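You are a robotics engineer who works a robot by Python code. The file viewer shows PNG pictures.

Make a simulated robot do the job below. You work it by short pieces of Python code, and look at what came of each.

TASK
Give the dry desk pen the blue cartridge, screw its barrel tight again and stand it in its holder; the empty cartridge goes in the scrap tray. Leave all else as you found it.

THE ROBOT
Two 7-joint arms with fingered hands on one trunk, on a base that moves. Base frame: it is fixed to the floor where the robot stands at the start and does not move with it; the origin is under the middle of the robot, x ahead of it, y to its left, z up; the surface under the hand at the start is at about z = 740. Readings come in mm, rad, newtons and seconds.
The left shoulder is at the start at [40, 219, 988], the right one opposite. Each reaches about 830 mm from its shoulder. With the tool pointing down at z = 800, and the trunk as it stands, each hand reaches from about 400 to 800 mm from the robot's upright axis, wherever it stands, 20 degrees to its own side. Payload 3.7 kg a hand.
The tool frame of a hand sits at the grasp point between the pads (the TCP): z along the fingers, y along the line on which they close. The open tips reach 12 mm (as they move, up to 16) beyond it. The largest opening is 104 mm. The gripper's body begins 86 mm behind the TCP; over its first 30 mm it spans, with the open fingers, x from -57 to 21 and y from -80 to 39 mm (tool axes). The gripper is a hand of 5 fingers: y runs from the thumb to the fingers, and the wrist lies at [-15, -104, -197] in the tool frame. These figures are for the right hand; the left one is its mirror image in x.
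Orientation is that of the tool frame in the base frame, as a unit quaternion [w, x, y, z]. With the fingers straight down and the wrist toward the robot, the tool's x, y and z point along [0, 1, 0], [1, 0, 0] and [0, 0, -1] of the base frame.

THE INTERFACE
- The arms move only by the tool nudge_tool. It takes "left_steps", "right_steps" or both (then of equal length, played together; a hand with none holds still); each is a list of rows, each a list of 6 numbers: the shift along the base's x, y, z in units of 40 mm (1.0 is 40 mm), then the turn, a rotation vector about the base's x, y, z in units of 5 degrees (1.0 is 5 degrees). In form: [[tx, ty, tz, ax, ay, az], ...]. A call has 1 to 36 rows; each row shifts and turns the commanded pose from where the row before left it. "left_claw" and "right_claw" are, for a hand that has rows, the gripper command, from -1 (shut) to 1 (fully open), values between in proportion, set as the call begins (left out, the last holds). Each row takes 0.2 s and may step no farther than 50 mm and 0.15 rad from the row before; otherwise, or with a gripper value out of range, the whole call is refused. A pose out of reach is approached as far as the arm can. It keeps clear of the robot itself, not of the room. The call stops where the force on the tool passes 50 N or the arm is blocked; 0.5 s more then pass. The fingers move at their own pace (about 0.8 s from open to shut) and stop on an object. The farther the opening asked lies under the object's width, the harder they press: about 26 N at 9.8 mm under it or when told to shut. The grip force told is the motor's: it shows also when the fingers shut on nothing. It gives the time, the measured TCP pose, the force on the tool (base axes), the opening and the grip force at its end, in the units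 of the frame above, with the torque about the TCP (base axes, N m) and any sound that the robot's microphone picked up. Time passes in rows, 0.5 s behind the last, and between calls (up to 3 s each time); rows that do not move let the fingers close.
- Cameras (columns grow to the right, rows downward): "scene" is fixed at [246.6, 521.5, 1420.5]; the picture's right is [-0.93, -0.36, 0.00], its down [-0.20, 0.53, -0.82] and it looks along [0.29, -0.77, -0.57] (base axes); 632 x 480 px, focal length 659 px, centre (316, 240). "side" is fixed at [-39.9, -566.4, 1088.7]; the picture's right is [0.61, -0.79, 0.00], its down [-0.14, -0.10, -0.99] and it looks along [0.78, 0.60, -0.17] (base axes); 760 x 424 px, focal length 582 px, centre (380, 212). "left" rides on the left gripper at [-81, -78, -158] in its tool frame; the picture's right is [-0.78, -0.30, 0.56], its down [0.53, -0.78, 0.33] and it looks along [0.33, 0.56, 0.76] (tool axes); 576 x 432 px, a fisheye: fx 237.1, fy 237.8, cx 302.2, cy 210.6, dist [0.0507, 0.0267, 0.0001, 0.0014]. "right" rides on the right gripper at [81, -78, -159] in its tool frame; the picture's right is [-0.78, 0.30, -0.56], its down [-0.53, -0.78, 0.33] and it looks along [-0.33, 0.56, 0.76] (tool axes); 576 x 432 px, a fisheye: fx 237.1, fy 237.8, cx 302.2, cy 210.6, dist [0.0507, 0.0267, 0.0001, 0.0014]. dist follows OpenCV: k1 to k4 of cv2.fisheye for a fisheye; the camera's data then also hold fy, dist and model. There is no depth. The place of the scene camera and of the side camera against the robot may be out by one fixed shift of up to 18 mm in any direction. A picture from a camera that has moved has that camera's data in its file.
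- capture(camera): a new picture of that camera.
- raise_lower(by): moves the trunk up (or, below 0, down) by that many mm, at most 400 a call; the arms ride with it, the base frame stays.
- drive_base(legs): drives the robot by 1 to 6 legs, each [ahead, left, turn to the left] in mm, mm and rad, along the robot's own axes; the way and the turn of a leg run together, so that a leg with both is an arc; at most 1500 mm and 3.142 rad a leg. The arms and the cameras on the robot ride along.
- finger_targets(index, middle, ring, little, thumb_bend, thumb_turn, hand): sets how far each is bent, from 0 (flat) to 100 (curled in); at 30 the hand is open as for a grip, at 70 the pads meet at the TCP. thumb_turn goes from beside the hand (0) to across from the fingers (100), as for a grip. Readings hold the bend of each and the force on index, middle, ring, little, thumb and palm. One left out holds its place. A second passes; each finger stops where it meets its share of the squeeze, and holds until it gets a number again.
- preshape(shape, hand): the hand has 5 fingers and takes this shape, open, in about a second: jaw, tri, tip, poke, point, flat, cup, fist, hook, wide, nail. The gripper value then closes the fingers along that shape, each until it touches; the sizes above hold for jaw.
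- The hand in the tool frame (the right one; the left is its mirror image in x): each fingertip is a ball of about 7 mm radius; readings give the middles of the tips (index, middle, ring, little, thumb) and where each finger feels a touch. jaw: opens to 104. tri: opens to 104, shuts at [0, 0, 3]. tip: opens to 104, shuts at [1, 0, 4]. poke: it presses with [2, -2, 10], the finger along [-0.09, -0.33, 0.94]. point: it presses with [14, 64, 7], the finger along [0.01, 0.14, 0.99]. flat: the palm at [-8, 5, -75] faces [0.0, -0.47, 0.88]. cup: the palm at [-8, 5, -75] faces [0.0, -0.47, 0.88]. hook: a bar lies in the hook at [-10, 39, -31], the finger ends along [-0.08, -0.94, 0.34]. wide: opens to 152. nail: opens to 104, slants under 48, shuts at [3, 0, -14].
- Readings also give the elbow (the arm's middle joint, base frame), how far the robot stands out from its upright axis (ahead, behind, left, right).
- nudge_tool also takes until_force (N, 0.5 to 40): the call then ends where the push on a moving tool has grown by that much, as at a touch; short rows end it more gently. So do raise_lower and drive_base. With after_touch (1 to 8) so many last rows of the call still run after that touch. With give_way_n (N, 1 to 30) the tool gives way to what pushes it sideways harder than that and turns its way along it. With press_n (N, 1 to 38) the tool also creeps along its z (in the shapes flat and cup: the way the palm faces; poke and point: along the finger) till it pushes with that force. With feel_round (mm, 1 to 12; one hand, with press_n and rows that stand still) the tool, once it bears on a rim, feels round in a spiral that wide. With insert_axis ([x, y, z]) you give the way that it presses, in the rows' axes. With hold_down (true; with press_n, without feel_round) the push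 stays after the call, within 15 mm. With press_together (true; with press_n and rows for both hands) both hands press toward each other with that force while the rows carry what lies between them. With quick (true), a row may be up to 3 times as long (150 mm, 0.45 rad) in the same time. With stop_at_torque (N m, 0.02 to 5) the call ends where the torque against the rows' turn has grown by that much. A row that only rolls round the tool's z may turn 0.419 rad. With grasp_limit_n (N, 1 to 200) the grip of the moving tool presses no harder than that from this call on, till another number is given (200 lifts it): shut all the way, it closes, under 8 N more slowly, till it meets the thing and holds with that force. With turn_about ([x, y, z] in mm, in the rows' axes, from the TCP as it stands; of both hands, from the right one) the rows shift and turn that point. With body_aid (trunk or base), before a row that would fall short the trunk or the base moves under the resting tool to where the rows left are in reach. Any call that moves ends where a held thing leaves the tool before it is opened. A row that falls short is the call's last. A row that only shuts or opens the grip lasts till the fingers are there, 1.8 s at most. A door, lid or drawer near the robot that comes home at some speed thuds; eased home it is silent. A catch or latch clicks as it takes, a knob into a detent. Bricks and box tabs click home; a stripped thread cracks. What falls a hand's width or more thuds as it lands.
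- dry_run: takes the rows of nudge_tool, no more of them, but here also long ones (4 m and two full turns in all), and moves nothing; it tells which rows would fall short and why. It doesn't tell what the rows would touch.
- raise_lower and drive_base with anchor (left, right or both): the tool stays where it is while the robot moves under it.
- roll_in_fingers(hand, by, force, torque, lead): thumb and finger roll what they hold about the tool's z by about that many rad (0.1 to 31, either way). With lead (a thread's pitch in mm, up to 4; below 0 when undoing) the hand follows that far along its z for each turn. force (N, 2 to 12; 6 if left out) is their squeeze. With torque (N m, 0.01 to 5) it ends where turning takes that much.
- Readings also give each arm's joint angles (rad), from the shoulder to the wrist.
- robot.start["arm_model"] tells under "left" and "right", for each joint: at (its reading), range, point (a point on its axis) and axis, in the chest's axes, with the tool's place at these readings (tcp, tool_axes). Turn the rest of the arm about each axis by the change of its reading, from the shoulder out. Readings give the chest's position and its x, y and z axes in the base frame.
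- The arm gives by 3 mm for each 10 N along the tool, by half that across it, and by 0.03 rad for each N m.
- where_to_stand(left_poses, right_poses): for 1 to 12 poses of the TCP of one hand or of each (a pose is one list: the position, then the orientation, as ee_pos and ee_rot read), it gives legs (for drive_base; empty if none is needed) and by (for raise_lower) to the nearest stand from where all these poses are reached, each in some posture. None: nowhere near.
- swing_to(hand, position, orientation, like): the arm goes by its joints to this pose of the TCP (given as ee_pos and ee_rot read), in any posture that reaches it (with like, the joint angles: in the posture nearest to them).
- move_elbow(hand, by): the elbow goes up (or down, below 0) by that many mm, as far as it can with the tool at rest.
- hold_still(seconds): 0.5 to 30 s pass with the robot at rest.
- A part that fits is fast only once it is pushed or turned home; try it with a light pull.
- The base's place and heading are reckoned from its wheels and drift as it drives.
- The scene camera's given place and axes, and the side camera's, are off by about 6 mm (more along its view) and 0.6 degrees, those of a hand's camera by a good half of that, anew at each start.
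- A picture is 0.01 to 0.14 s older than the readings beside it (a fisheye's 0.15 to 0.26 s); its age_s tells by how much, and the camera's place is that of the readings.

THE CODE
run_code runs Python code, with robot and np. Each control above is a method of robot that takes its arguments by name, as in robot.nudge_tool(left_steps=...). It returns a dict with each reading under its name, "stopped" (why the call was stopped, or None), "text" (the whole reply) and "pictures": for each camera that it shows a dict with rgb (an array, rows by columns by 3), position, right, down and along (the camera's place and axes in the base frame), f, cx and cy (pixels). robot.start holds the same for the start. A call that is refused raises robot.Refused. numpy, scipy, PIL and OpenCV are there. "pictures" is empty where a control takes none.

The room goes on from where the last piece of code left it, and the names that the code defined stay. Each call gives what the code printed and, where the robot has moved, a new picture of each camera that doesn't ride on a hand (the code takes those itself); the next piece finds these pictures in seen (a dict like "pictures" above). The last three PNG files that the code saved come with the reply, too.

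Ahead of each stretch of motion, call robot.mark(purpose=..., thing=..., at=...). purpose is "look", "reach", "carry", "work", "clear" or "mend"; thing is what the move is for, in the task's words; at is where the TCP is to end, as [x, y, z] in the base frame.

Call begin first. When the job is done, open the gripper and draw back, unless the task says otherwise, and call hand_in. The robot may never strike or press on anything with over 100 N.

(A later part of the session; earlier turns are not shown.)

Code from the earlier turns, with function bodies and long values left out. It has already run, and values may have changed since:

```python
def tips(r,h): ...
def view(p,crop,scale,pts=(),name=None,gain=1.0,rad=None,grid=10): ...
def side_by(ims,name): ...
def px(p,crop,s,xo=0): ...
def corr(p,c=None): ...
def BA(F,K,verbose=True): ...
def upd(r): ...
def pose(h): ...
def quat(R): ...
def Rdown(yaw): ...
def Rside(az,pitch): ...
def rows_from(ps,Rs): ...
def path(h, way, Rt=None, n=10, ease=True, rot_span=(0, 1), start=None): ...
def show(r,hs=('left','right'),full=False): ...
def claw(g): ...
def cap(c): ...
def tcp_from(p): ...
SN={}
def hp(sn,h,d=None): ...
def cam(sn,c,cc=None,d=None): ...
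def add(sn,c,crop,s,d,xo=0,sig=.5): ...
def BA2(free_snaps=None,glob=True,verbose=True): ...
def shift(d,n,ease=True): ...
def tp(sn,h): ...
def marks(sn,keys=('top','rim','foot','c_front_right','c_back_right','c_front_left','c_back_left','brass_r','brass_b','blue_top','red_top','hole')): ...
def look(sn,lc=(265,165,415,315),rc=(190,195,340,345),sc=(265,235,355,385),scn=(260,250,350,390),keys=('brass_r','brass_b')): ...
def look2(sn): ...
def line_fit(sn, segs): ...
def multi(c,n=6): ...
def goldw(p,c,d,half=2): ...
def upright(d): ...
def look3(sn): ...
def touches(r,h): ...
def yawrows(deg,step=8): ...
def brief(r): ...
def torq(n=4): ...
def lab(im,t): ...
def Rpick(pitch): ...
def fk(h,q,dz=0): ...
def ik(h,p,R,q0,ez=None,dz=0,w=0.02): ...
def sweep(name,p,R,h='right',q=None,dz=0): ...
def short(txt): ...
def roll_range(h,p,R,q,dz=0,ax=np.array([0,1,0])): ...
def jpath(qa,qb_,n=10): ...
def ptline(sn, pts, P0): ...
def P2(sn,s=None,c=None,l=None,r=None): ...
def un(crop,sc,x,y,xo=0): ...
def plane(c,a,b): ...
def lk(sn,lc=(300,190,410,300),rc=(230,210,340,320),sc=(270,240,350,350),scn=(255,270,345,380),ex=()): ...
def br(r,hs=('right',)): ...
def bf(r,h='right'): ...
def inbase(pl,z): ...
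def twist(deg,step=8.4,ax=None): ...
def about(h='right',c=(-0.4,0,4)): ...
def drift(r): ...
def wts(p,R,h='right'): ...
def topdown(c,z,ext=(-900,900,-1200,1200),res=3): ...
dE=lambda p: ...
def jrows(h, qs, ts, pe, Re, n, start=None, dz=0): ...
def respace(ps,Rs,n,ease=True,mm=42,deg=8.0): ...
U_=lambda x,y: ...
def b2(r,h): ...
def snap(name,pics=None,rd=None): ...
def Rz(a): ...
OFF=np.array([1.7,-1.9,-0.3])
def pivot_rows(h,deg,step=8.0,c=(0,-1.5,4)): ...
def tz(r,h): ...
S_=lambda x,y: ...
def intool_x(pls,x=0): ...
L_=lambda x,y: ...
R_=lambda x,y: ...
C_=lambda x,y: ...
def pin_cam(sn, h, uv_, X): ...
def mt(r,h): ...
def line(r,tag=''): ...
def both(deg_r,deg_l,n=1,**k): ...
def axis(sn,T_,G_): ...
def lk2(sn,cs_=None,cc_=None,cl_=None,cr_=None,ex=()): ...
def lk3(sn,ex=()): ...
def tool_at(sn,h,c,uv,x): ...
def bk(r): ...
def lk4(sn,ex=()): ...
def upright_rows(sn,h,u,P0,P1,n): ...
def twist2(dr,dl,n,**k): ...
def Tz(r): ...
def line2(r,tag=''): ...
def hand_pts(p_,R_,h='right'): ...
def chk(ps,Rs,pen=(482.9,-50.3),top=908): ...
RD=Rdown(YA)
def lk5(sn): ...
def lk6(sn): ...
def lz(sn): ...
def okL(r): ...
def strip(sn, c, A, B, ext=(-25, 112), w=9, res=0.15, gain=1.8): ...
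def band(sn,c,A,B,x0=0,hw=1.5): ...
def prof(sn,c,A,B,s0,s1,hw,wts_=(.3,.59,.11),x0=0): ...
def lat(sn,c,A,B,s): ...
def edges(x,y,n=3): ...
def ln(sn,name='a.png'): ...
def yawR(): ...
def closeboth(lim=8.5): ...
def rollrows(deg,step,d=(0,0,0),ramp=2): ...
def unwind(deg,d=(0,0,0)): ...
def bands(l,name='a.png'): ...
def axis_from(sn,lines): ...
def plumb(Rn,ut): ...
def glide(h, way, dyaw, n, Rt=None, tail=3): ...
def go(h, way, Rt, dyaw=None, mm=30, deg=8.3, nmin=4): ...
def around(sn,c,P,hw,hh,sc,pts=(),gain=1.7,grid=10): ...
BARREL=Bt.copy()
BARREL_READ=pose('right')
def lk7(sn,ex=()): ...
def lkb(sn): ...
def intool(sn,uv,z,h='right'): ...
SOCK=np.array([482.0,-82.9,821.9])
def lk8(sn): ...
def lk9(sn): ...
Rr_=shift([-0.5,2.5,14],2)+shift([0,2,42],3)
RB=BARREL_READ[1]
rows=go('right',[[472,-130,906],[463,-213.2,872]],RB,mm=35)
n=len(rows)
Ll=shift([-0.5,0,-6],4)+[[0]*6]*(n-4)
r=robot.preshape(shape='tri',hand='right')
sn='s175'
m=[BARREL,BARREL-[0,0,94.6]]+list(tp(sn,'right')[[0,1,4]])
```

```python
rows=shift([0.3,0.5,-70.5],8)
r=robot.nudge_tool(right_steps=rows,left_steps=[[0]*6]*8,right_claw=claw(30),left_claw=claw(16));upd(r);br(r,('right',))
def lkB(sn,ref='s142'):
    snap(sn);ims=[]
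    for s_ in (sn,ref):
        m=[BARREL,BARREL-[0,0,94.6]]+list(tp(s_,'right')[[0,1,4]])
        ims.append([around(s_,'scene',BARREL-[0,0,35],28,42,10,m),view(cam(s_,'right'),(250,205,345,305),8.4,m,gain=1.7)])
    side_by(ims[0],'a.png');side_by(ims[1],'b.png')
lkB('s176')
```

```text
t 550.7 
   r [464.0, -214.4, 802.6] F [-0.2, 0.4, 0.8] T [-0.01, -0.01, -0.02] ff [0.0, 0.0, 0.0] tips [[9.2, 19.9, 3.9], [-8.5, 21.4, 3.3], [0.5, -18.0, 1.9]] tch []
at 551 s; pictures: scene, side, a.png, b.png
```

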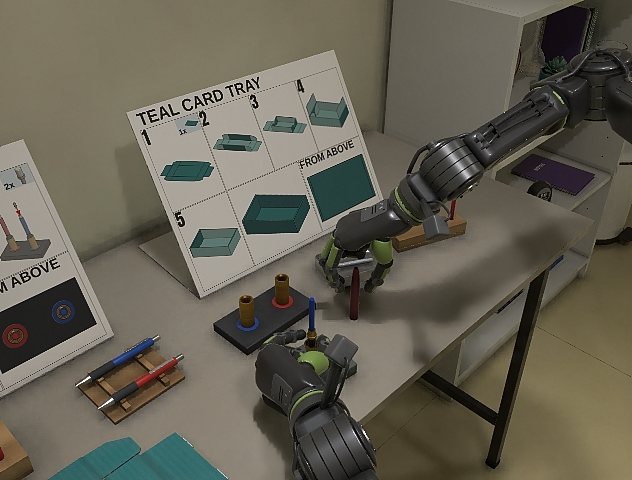

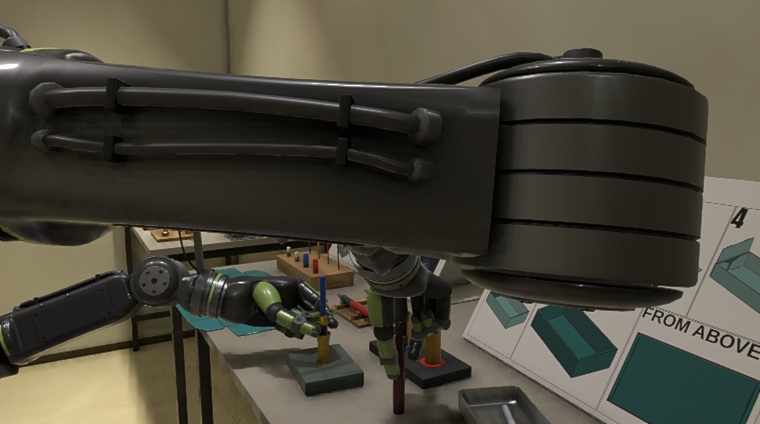

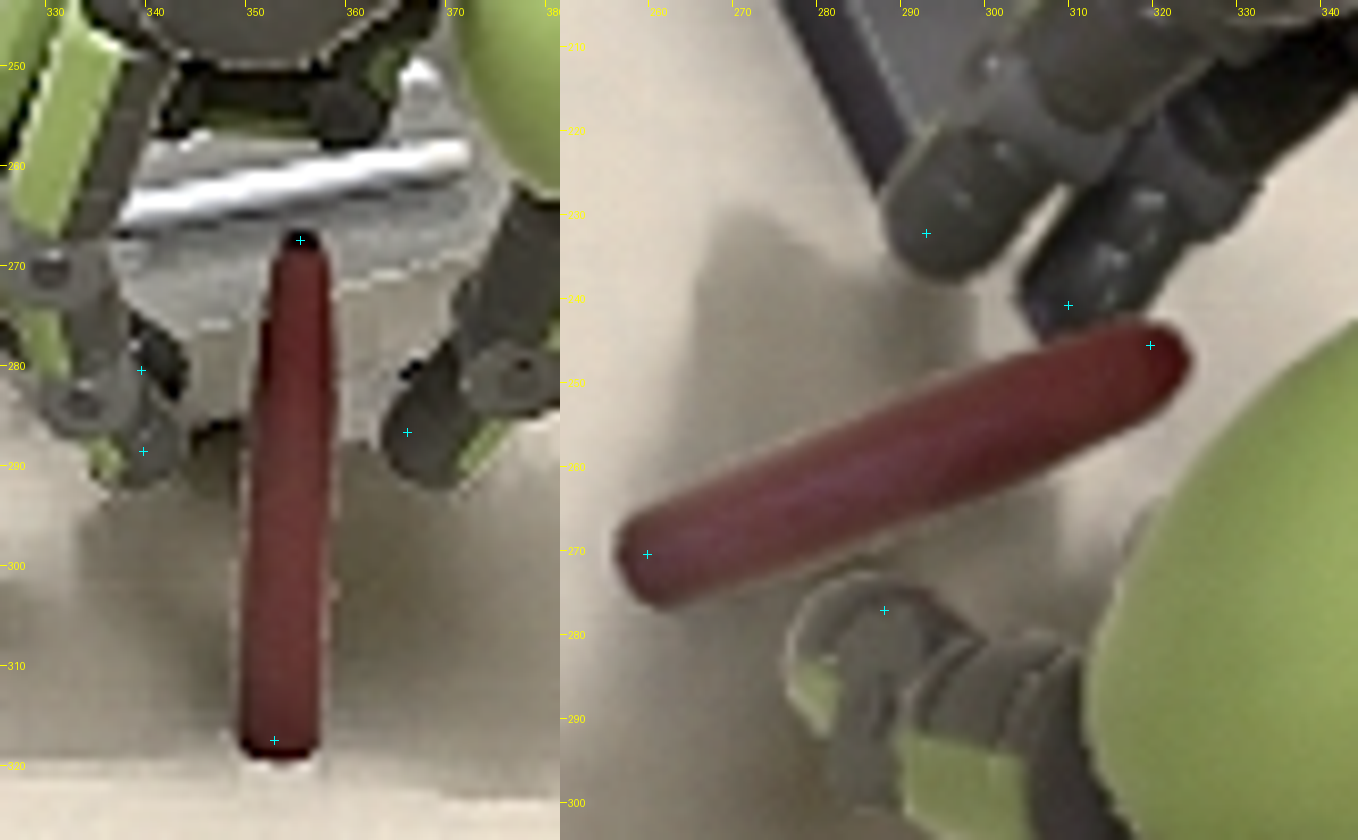

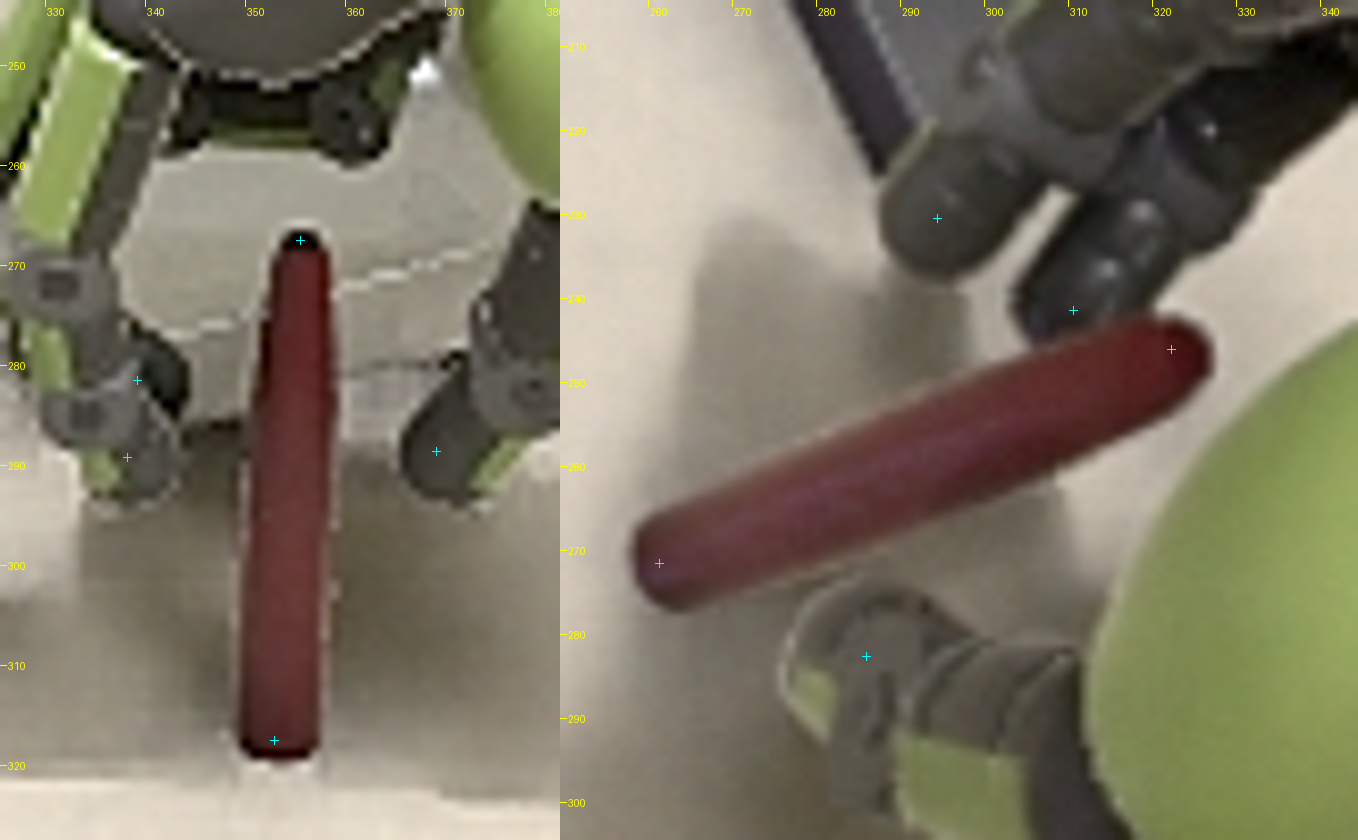

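```python
r=robot.nudge_tool(right_steps=shift([-0.4,1.3,-1],1),right_claw=claw(24));upd(r)
r=robot.nudge_tool(right_steps=[[0]*6]*3,right_claw=-1,grasp_limit_n=8.5);upd(r);br(r)
lkB('s177','s141')
```

```text
t 553.0 
   r [463.1, -212.3, 803.2] F [0.12, 0.13, 0.36] T [0.01, -0.01, 0.0] ff [1.2, 2.3, 2.9] tips [[8.7, 7.5, 4.7], [-9.5, 10.1, 4.1], [-0.3, -12.6, 2.6]] tch [[3.7, 2.9, 3.8], [-4.4, 5.0, 3.5], [-1.0, -7.5, 3.3]]
at 553 s; pictures: scene, side, a.png, b.png
```

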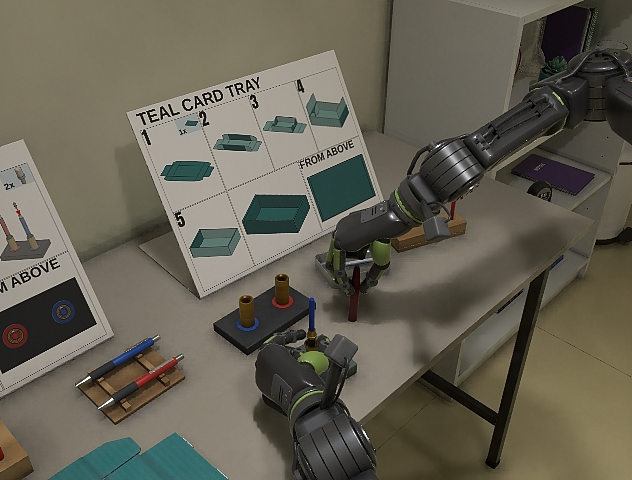

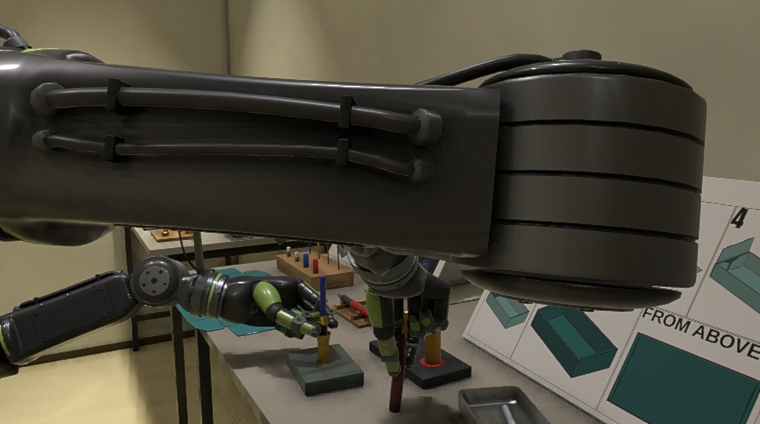

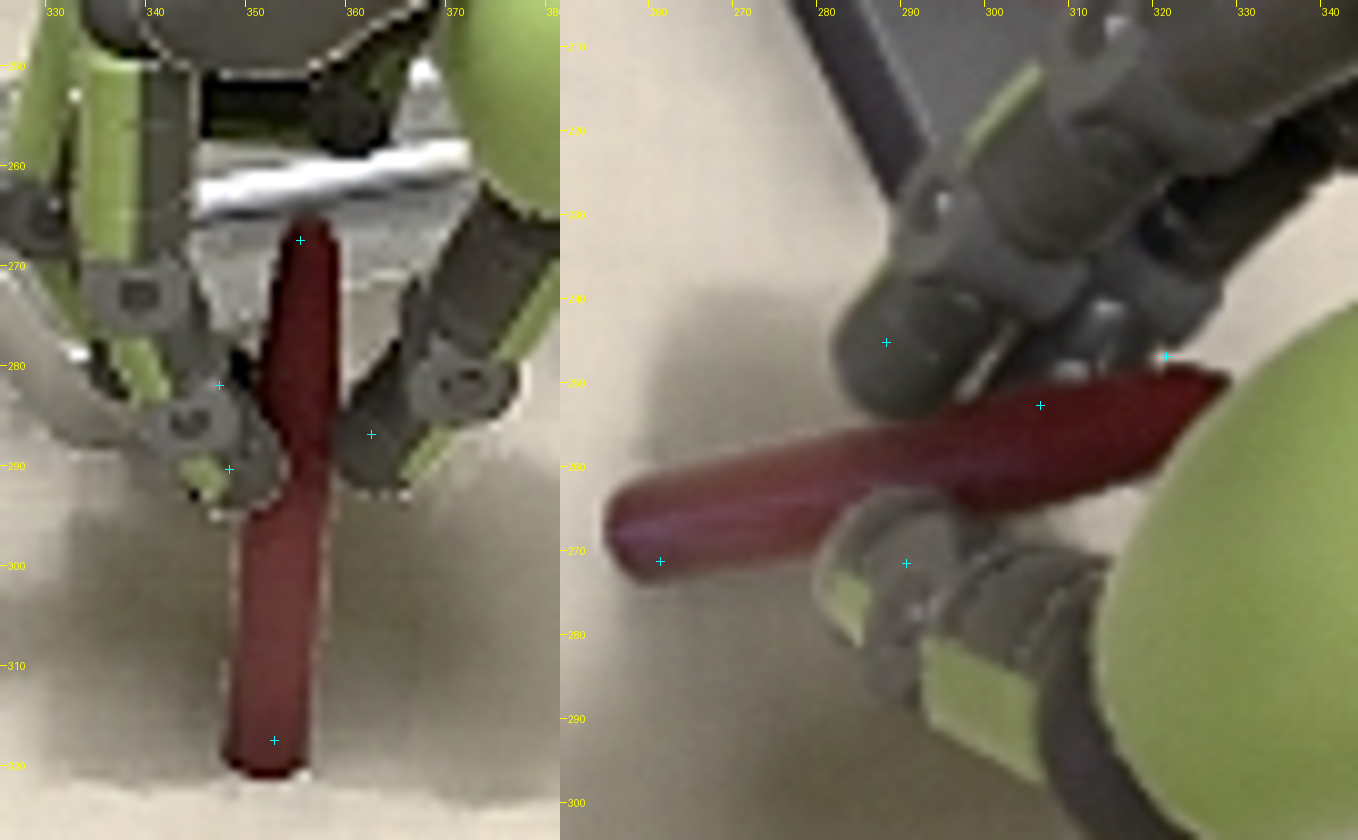

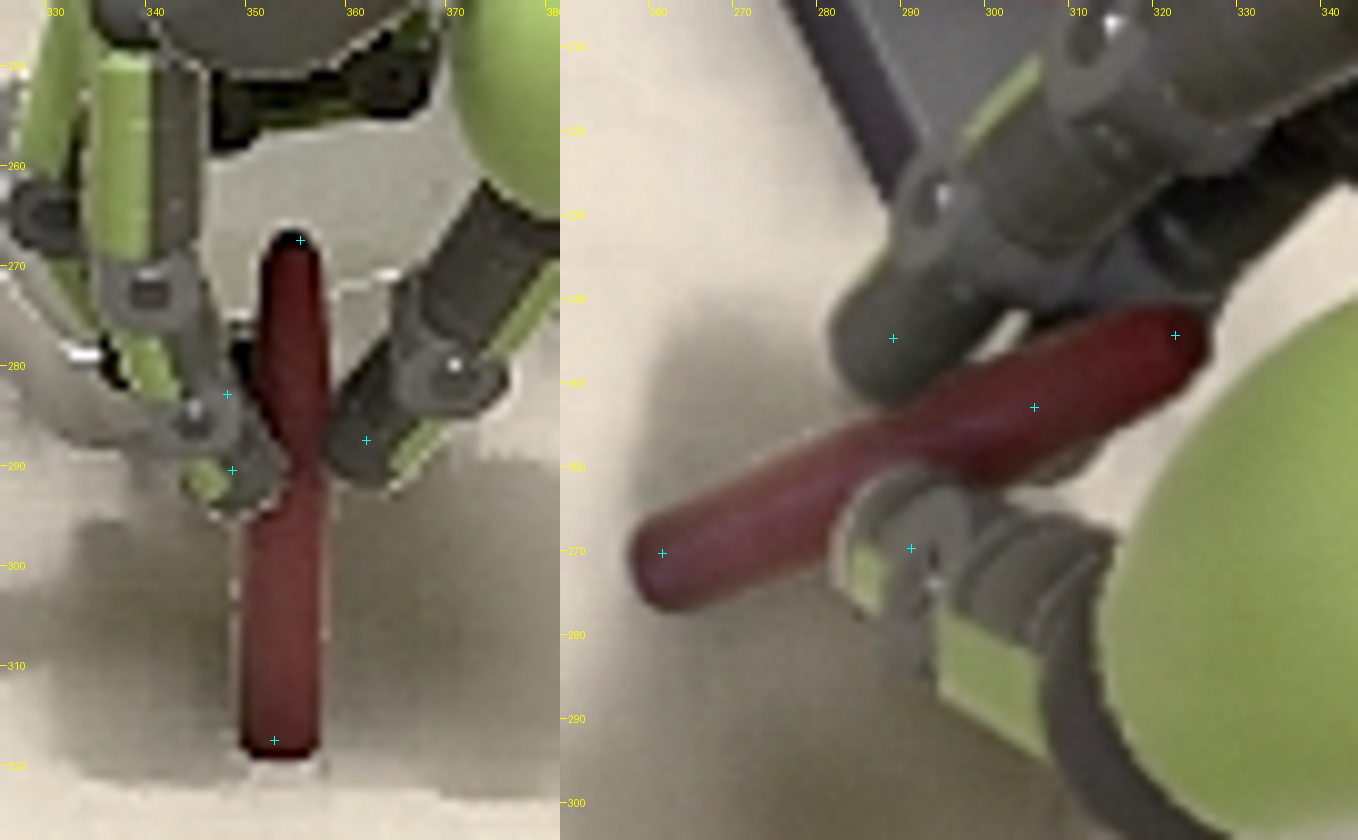

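```python
r=robot.nudge_tool(right_steps=[[0]*6]*2);upd(r);br(r)
f=r['right_finger forces']
if min(f[0],f[1],f[4])>1.0:
    robot.mark(purpose='carry',thing='barrel',at=[463,-212,870])
    r=robot.nudge_tool(right_steps=shift([0,0,70],6));upd(r);br(r)
def lkH(sn):
    snap(sn);t,R=hp(sn,'right');c=t+R.apply([0,0,17]);m=[t+R.apply([0,0,-32]),t+R.apply([0,0,64])]
    side_by([around(sn,'side',c,25,62,7.4,m,grid=10),around(sn,'scene',c,22,42,10.9,m),view(cam(sn,'right'),(245,215,345,305),8.4,m,gain=1.7)],'a.png')
    around(sn,'left',c,55,55,8,m).save('b.png')
lkH('s178')
```

```text
t 553.9 
   r [463.0, -212.3, 803.1] F [0.11, -0.05, 0.2] T [0.01, -0.02, -0.01] ff [2.1, 3.9, 5.2] tips [[7.0, 5.7, 2.5], [-9.4, 8.7, 4.3], [-0.3, -12.6, 2.6]] tch [[3.8, 3.3, 4.2], [-6.3, 5.2, 2.2], [-0.8, -6.8, 3.2]]
t 555.6 
   r [462.2, -214.2, 872.8] F [0.0, -0.4, 0.5] T [-0.04, 0.0, 0.01] ff [1.0, 4.3, 5.3] tips [[9.9, 6.5, 3.7], [-9.4, 7.7, 4.3], [-0.3, -12.6, 2.6]] tch [[3.4, 3.2, 4.4], [-5.6, 5.2, 4.0], [-0.6, -7.4, 3.3]]
at 556 s; pictures: scene, side, a.png, b.png
```

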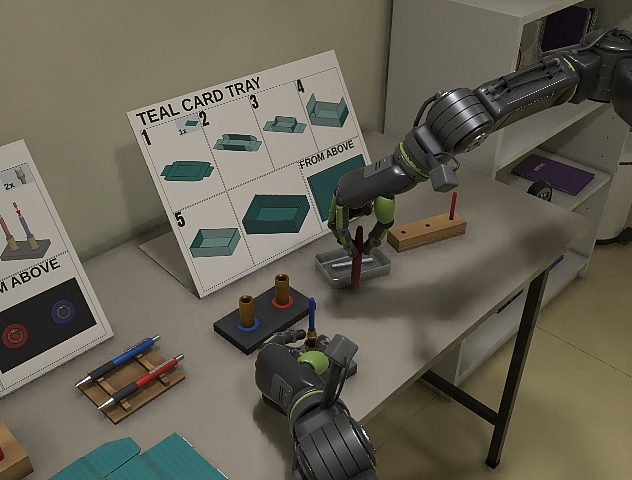

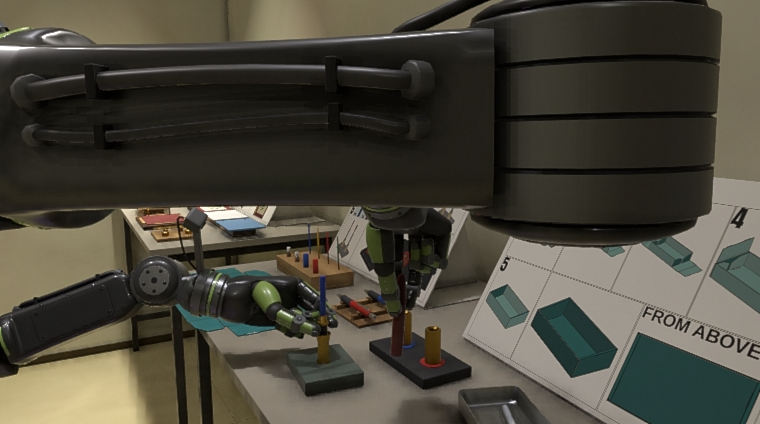

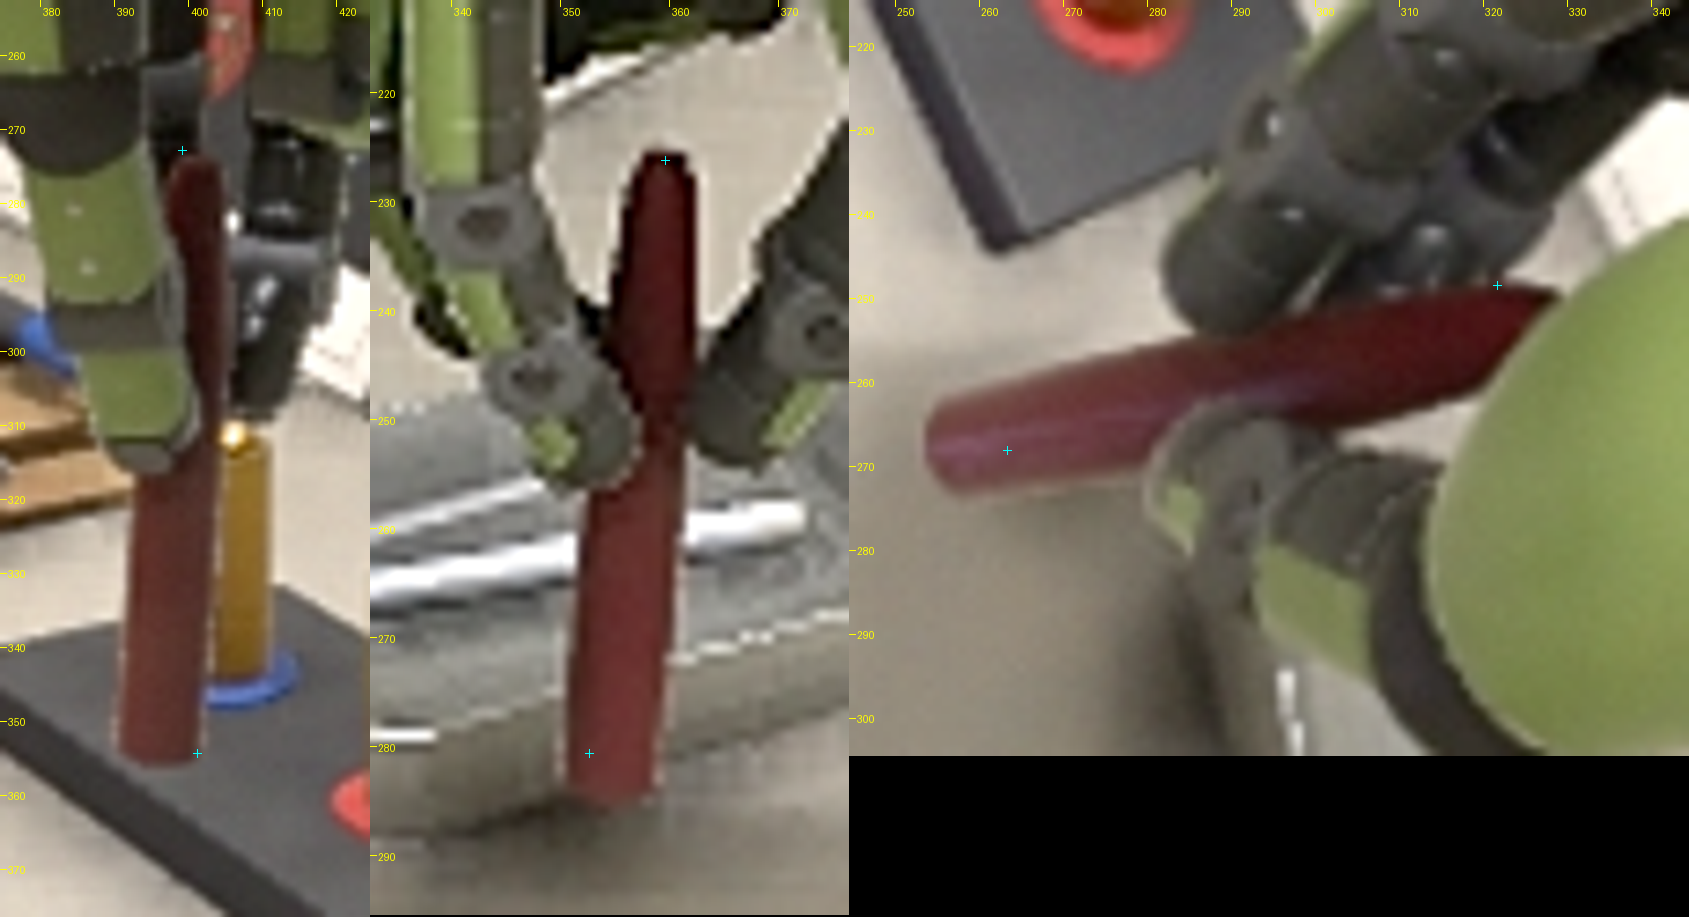

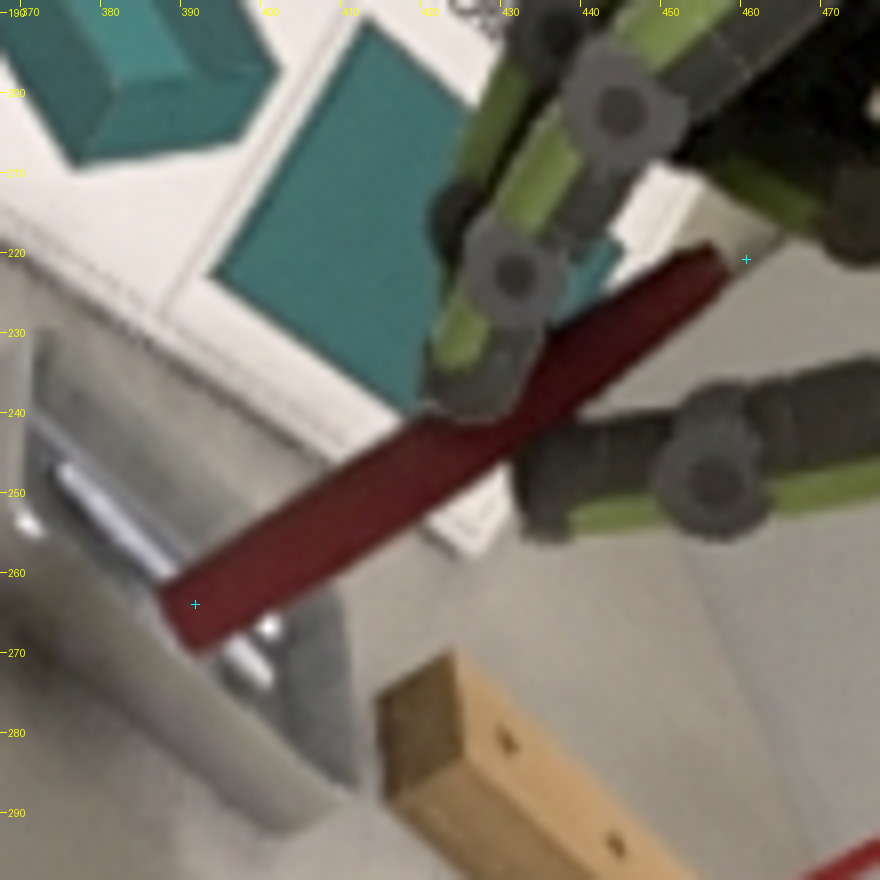

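```python
sn='s178';t,R=hp(sn,'right')
pb=P2(sn,s=(395.8,354.5),c=(354.8,283.3),l=(389.8,265.8),r=(257.8,267.3));pt=P2(sn,s=(400.5,274),c=(359.5,226.3),l=(457.3,221))
print(pb,pt);bb,bt=R.inv().apply(pb[0]-t),R.inv().apply(pt[0]-t);print(bb,bt,np.linalg.norm(bb-bt))
uw,res=axis_from(sn,[('side',(395.8,354.5),(400.5,274)),('scene',(354.8,283.3),(359.5,226.3)),('left',(389.8,265.8),(457.3,221)),('right',(257.8,267.3),(318,255.3))]);print(uw,res,(pt[0]-pb[0])/np.linalg.norm(pt[0]-pb[0]))
ub=R.inv().apply(uw);print(ub)
Rt=plumb(pose('right')[1],ub);print((Rt*Rdown(15).inv()).as_rotvec(degrees=True))
lk7('s178b')
```

```text
(array([ 464.6, -210.5,  808.1]), [0.1, 1.6, 1.6, 0.1]) (array([ 463.4, -217.4,  902.4]), [0.6, 1.3, 1.6])
[ 5.75167684 -1.86119808 64.36353125] [ -1.36908888   1.02892636 -29.88338847] 94.55971658163952
[-0.01953624 -0.09193386  0.99557345] [ 0.0145351   0.01750359  0.00492016 -0.0222345 ] [-0.01269039 -0.07296976  0.99725341]
[-0.09186262  0.01899086 -0.99559058]
[-4.80855714 -2.41859749  0.04217739]
at 556 s; pictures: b.png, c.png
```

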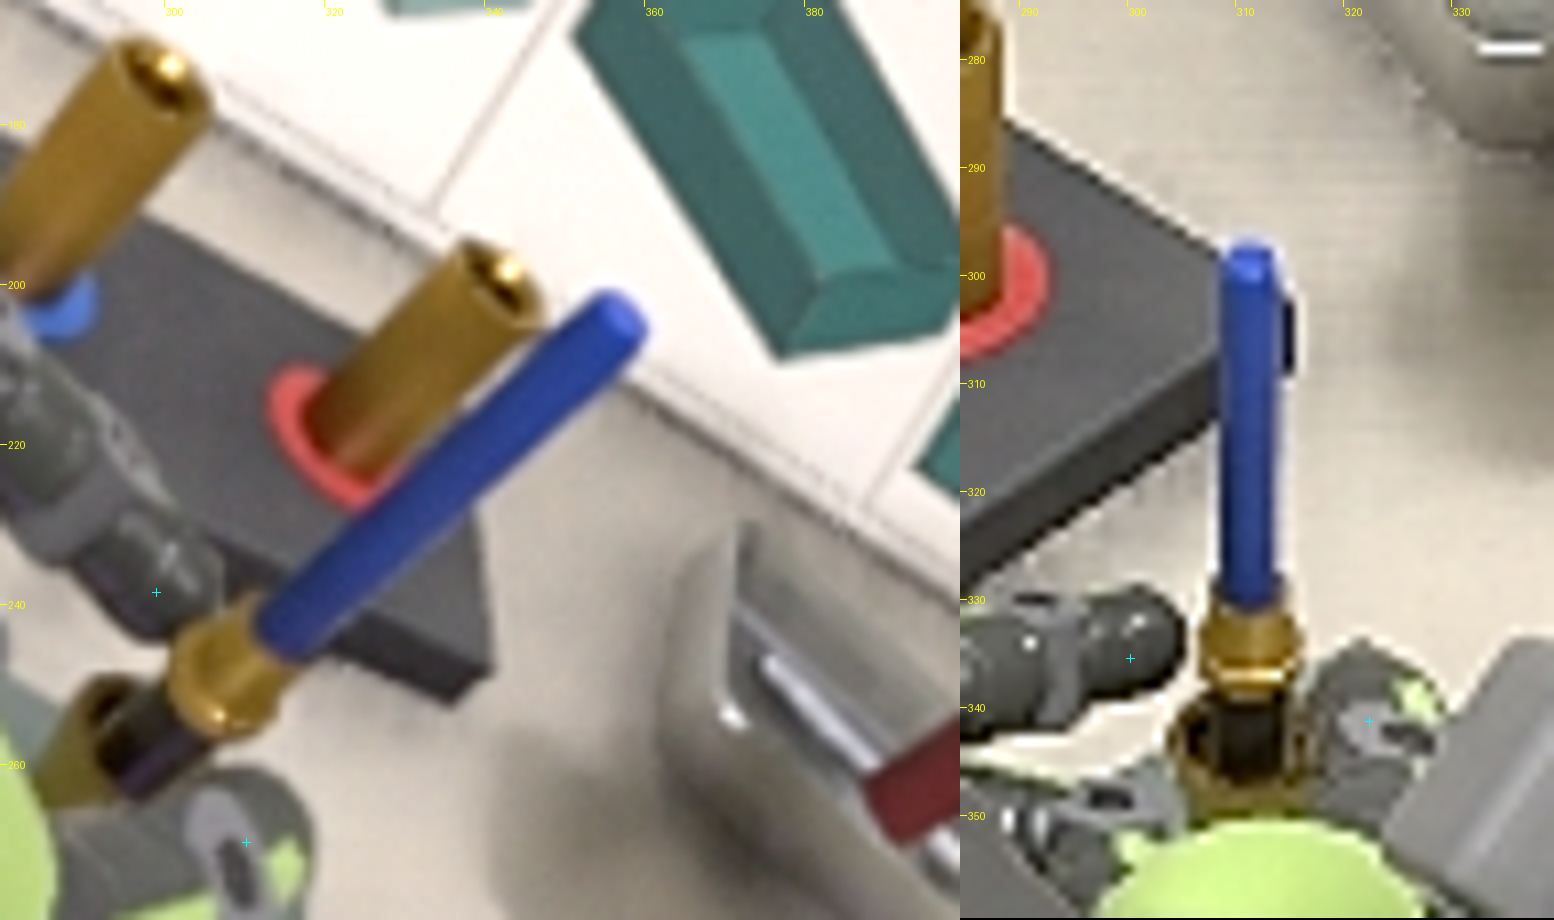

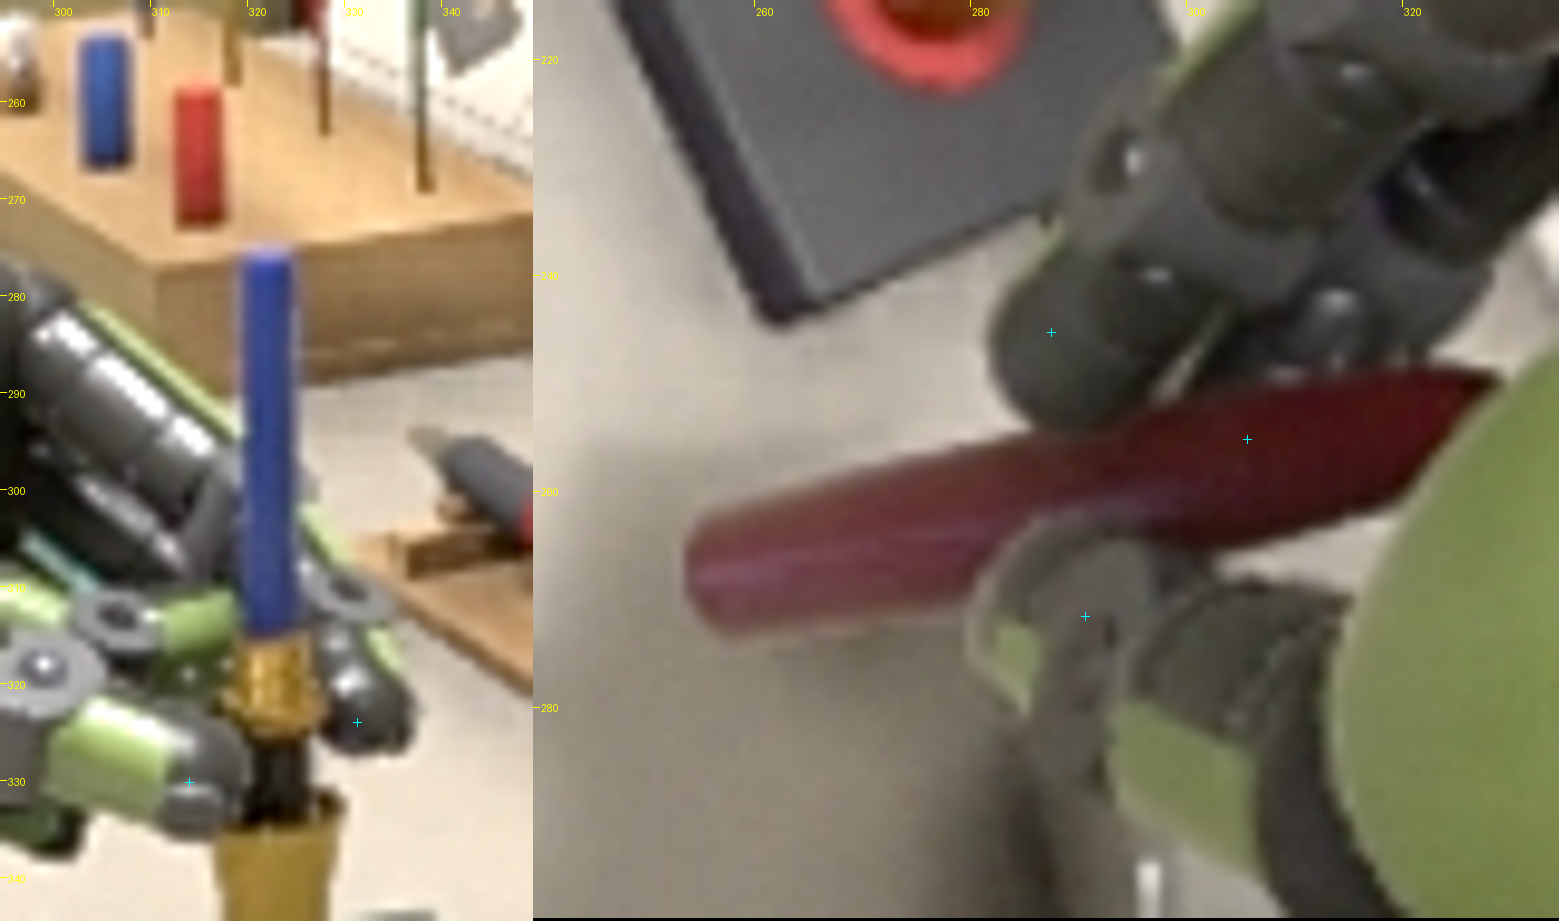

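```python
ub=R.inv().apply(np.array([-0.015,-0.078,0.997]));ub/=np.linalg.norm(ub)
Rt=plumb(pose('right')[1],ub)
CT=P2('s178b',s=(322.1,275.9),c=(311.2,299.0))[0];print(CT)
tgt=CT+[0,0,9]-Rt.apply(bb)-OFF;print(tgt)
robot.mark(purpose='carry',thing='barrel',at=list(map(float,tgt)))
rows=go('right',[[466,-190,950],[tgt[0],tgt[1]-10,964],tgt],Rt,mm=28)
print(len(rows),robot.dry_run(right_steps=rows)['text'][:60])
r=robot.nudge_tool(right_steps=rows);upd(r);br(r)
def lkC(sn):
    snap(sn);t,R=hp(sn,'right');m=[CT,t+R.apply(bb),t+R.apply(bt)]
    side_by([view(cam(sn,'side'),(302,185,342,320),7,m,gain=1.8,grid=10),view(cam(sn,'scene'),(291,225,331,330),9,m,gain=1.7,grid=10),view(cam(sn,'side'),(310,255,334,290),27,m,gain=1.8,grid=5),view(cam(sn,'scene'),(299,280,323,315),27,m,gain=1.7,grid=5)],'a.png')
    side_by([around(sn,'left',CT+[0,0,10],45,45,9,m,gain=1.8),view(cam(sn,'right'),(235,235,305,300),12.4,m,gain=1.7)],'b.png')
lkC('s179')
```

```text
[481.9 -83.3 873.3]
[480.46920543 -81.96013176 947.24382245]
10 every row is in reach
right fingertips at the last pose, as 
t 557.9 
   r [481.0, -80.8, 944.2] F [-0.5, -0.1, 0.6] T [0.0, 0.03, 0.02] ff [1.0, 4.2, 5.1] tips [[9.9, 6.5, 3.7], [-9.9, 7.3, 4.8], [-0.3, -12.6, 2.6]] tch [[4.1, 2.4, 3.8], [-5.3, 5.9, 3.3], [-0.6, -7.0, 3.6]]
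at 558 s; pictures: scene, side, a.png, b.png
```

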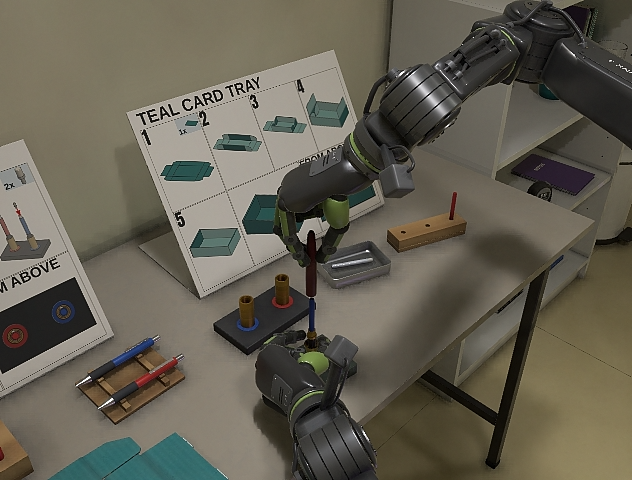

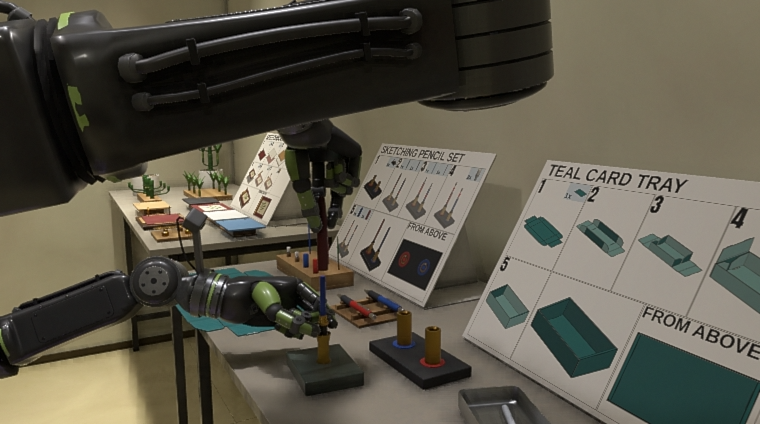

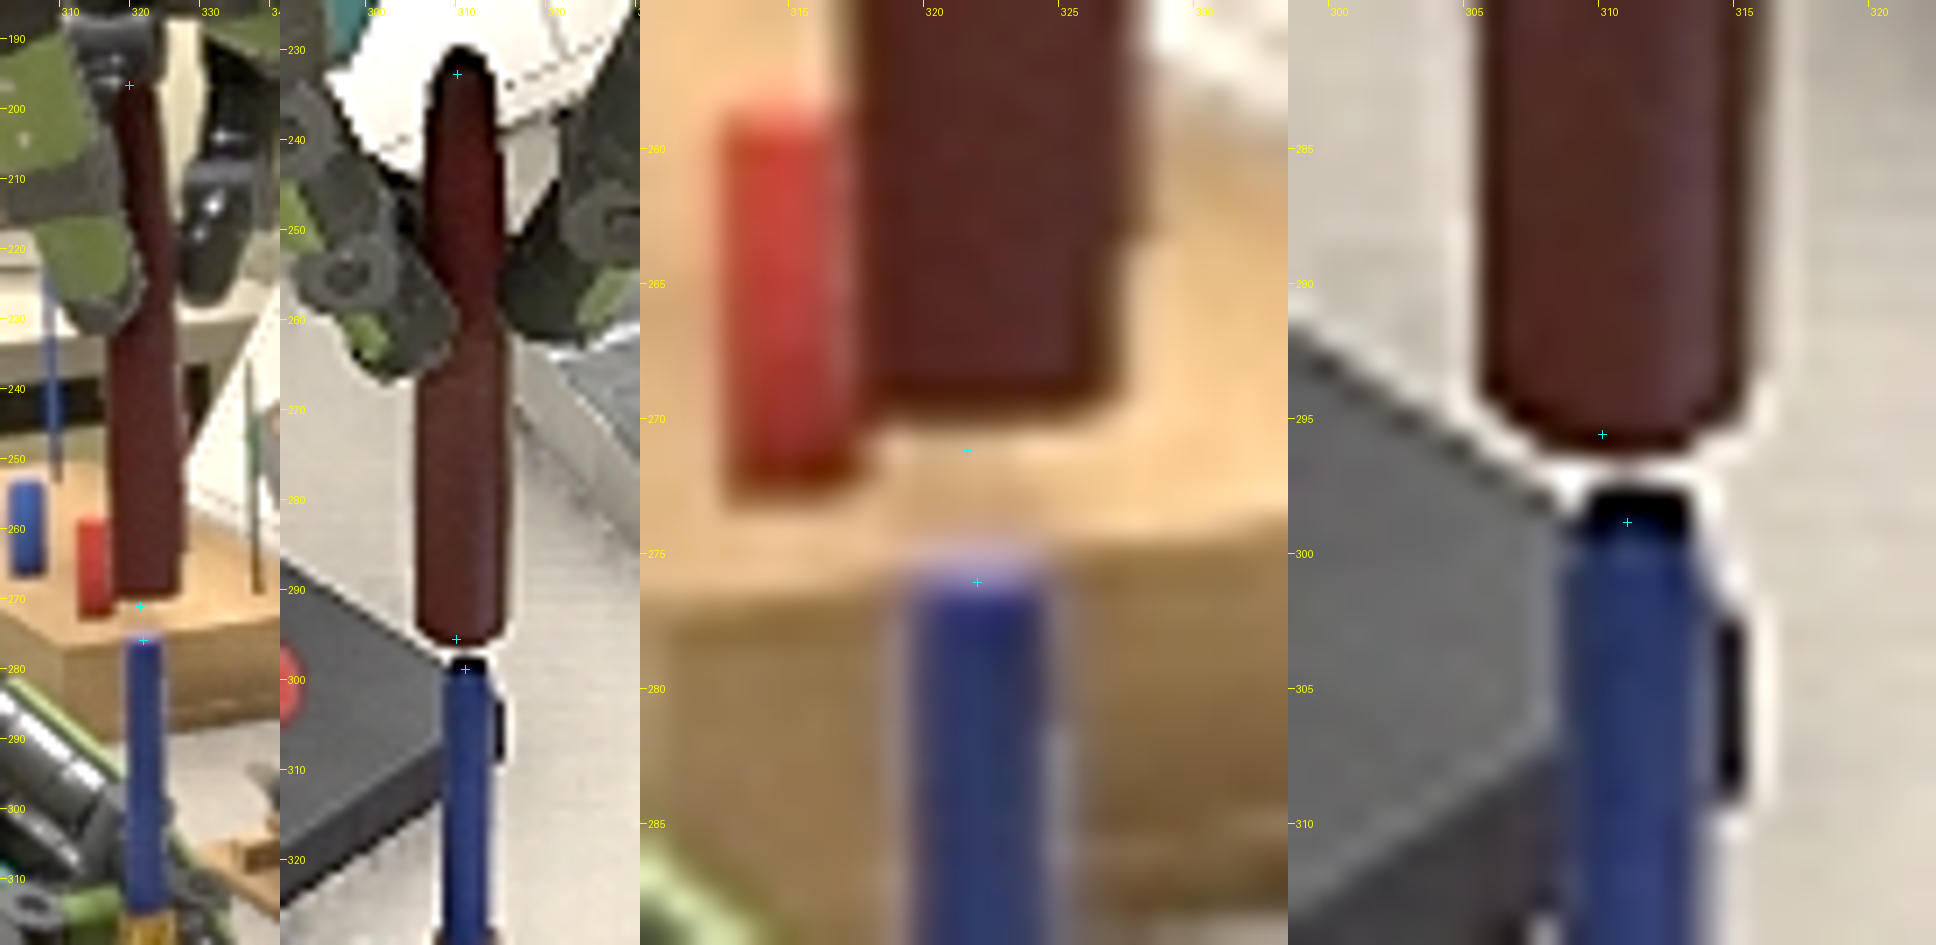

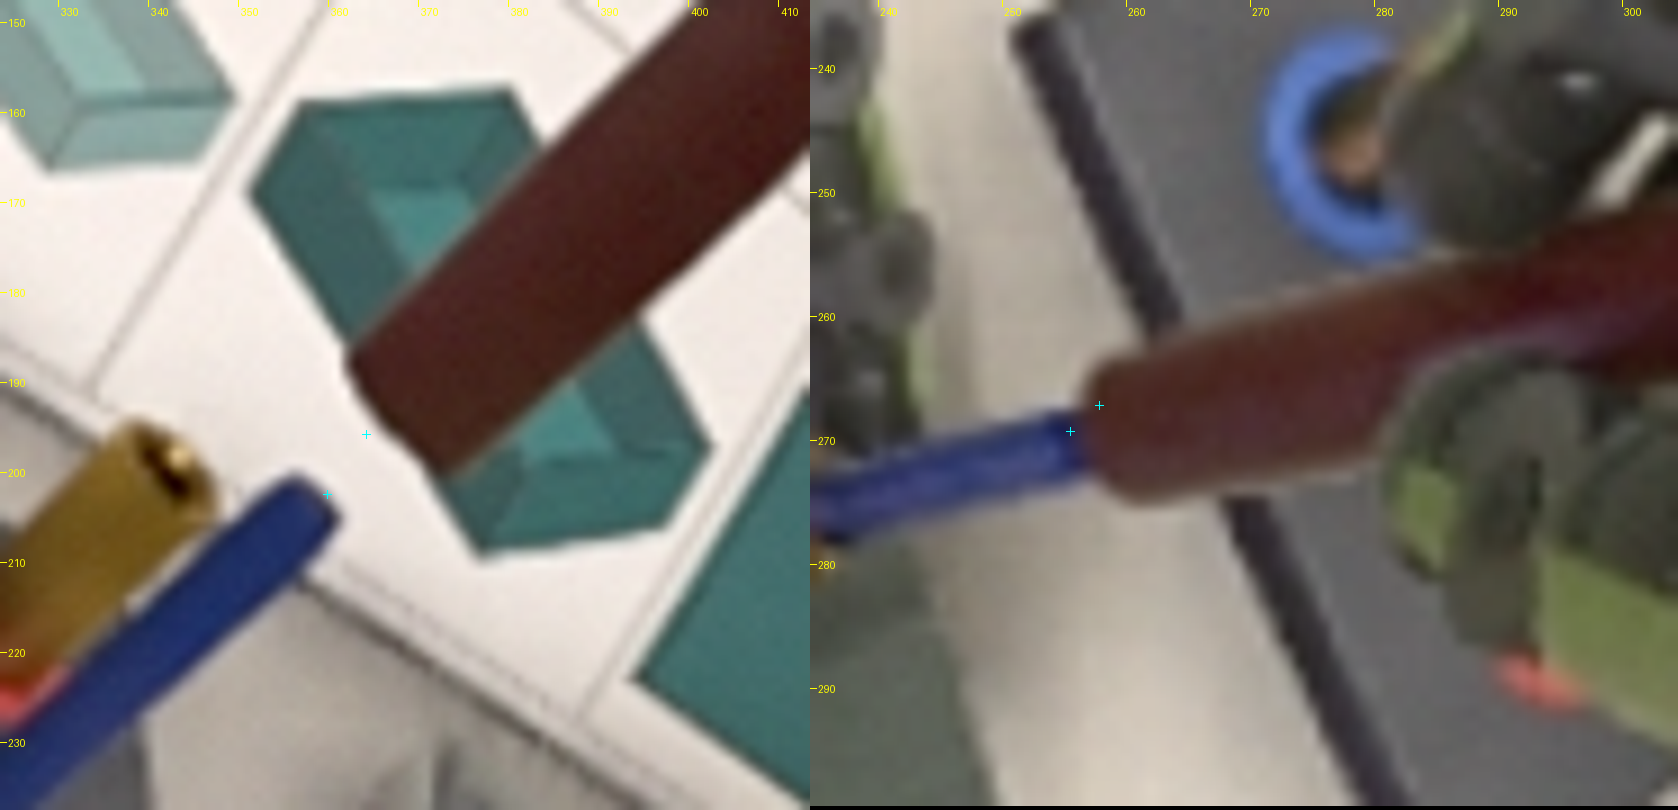

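```python
p=pose('right')[0];robot.mark(purpose='work',thing='barrel',at=list(map(float,p+[-0.6,0,-64])))
r=robot.nudge_tool(right_steps=shift([-0.6,0,-5],1)+shift([0,0,-49],11,ease=False),until_force=2.5);upd(r);br(r)
def lkD(sn):
    snap(sn);t,R=hp(sn,'right');m=[SOCK,t+R.apply(bb),t+R.apply(bt)]
    side_by([view(cam(sn,'side'),(302,225,342,345),7.9,m,gain=1.8,grid=10),view(cam(sn,'scene'),(291,255,331,355),9.45,m,gain=1.7,grid=10),view(cam(sn,'side'),(311,300,335,335),27,[],gain=1.8,grid=5),view(cam(sn,'scene'),(299,313,323,348),27,[],gain=1.7,grid=5)],'a.png')
    side_by([view(cam(sn,'left'),(285,215,345,275),13.5,[],gain=1.8,grid=5),view(cam(sn,'right'),(235,235,305,300),12.4,m,gain=1.7)],'b.png')
lkD('s180')
```

```text
t 560.8 
   r [481.2, -78.6, 890.6] F [-0.2, 0.2, -0.3] T [0.01, 0.02, 0.0] ff [1.0, 4.6, 5.3] tips [[9.9, 6.5, 3.7], [-9.6, 8.1, 4.4], [-0.6, -12.6, 2.3]] tch [[3.1, 3.7, 4.0], [-5.8, 5.1, 3.1], [-0.9, -7.0, 3.0]]
at 561 s; pictures: scene, side, a.png, b.png
```

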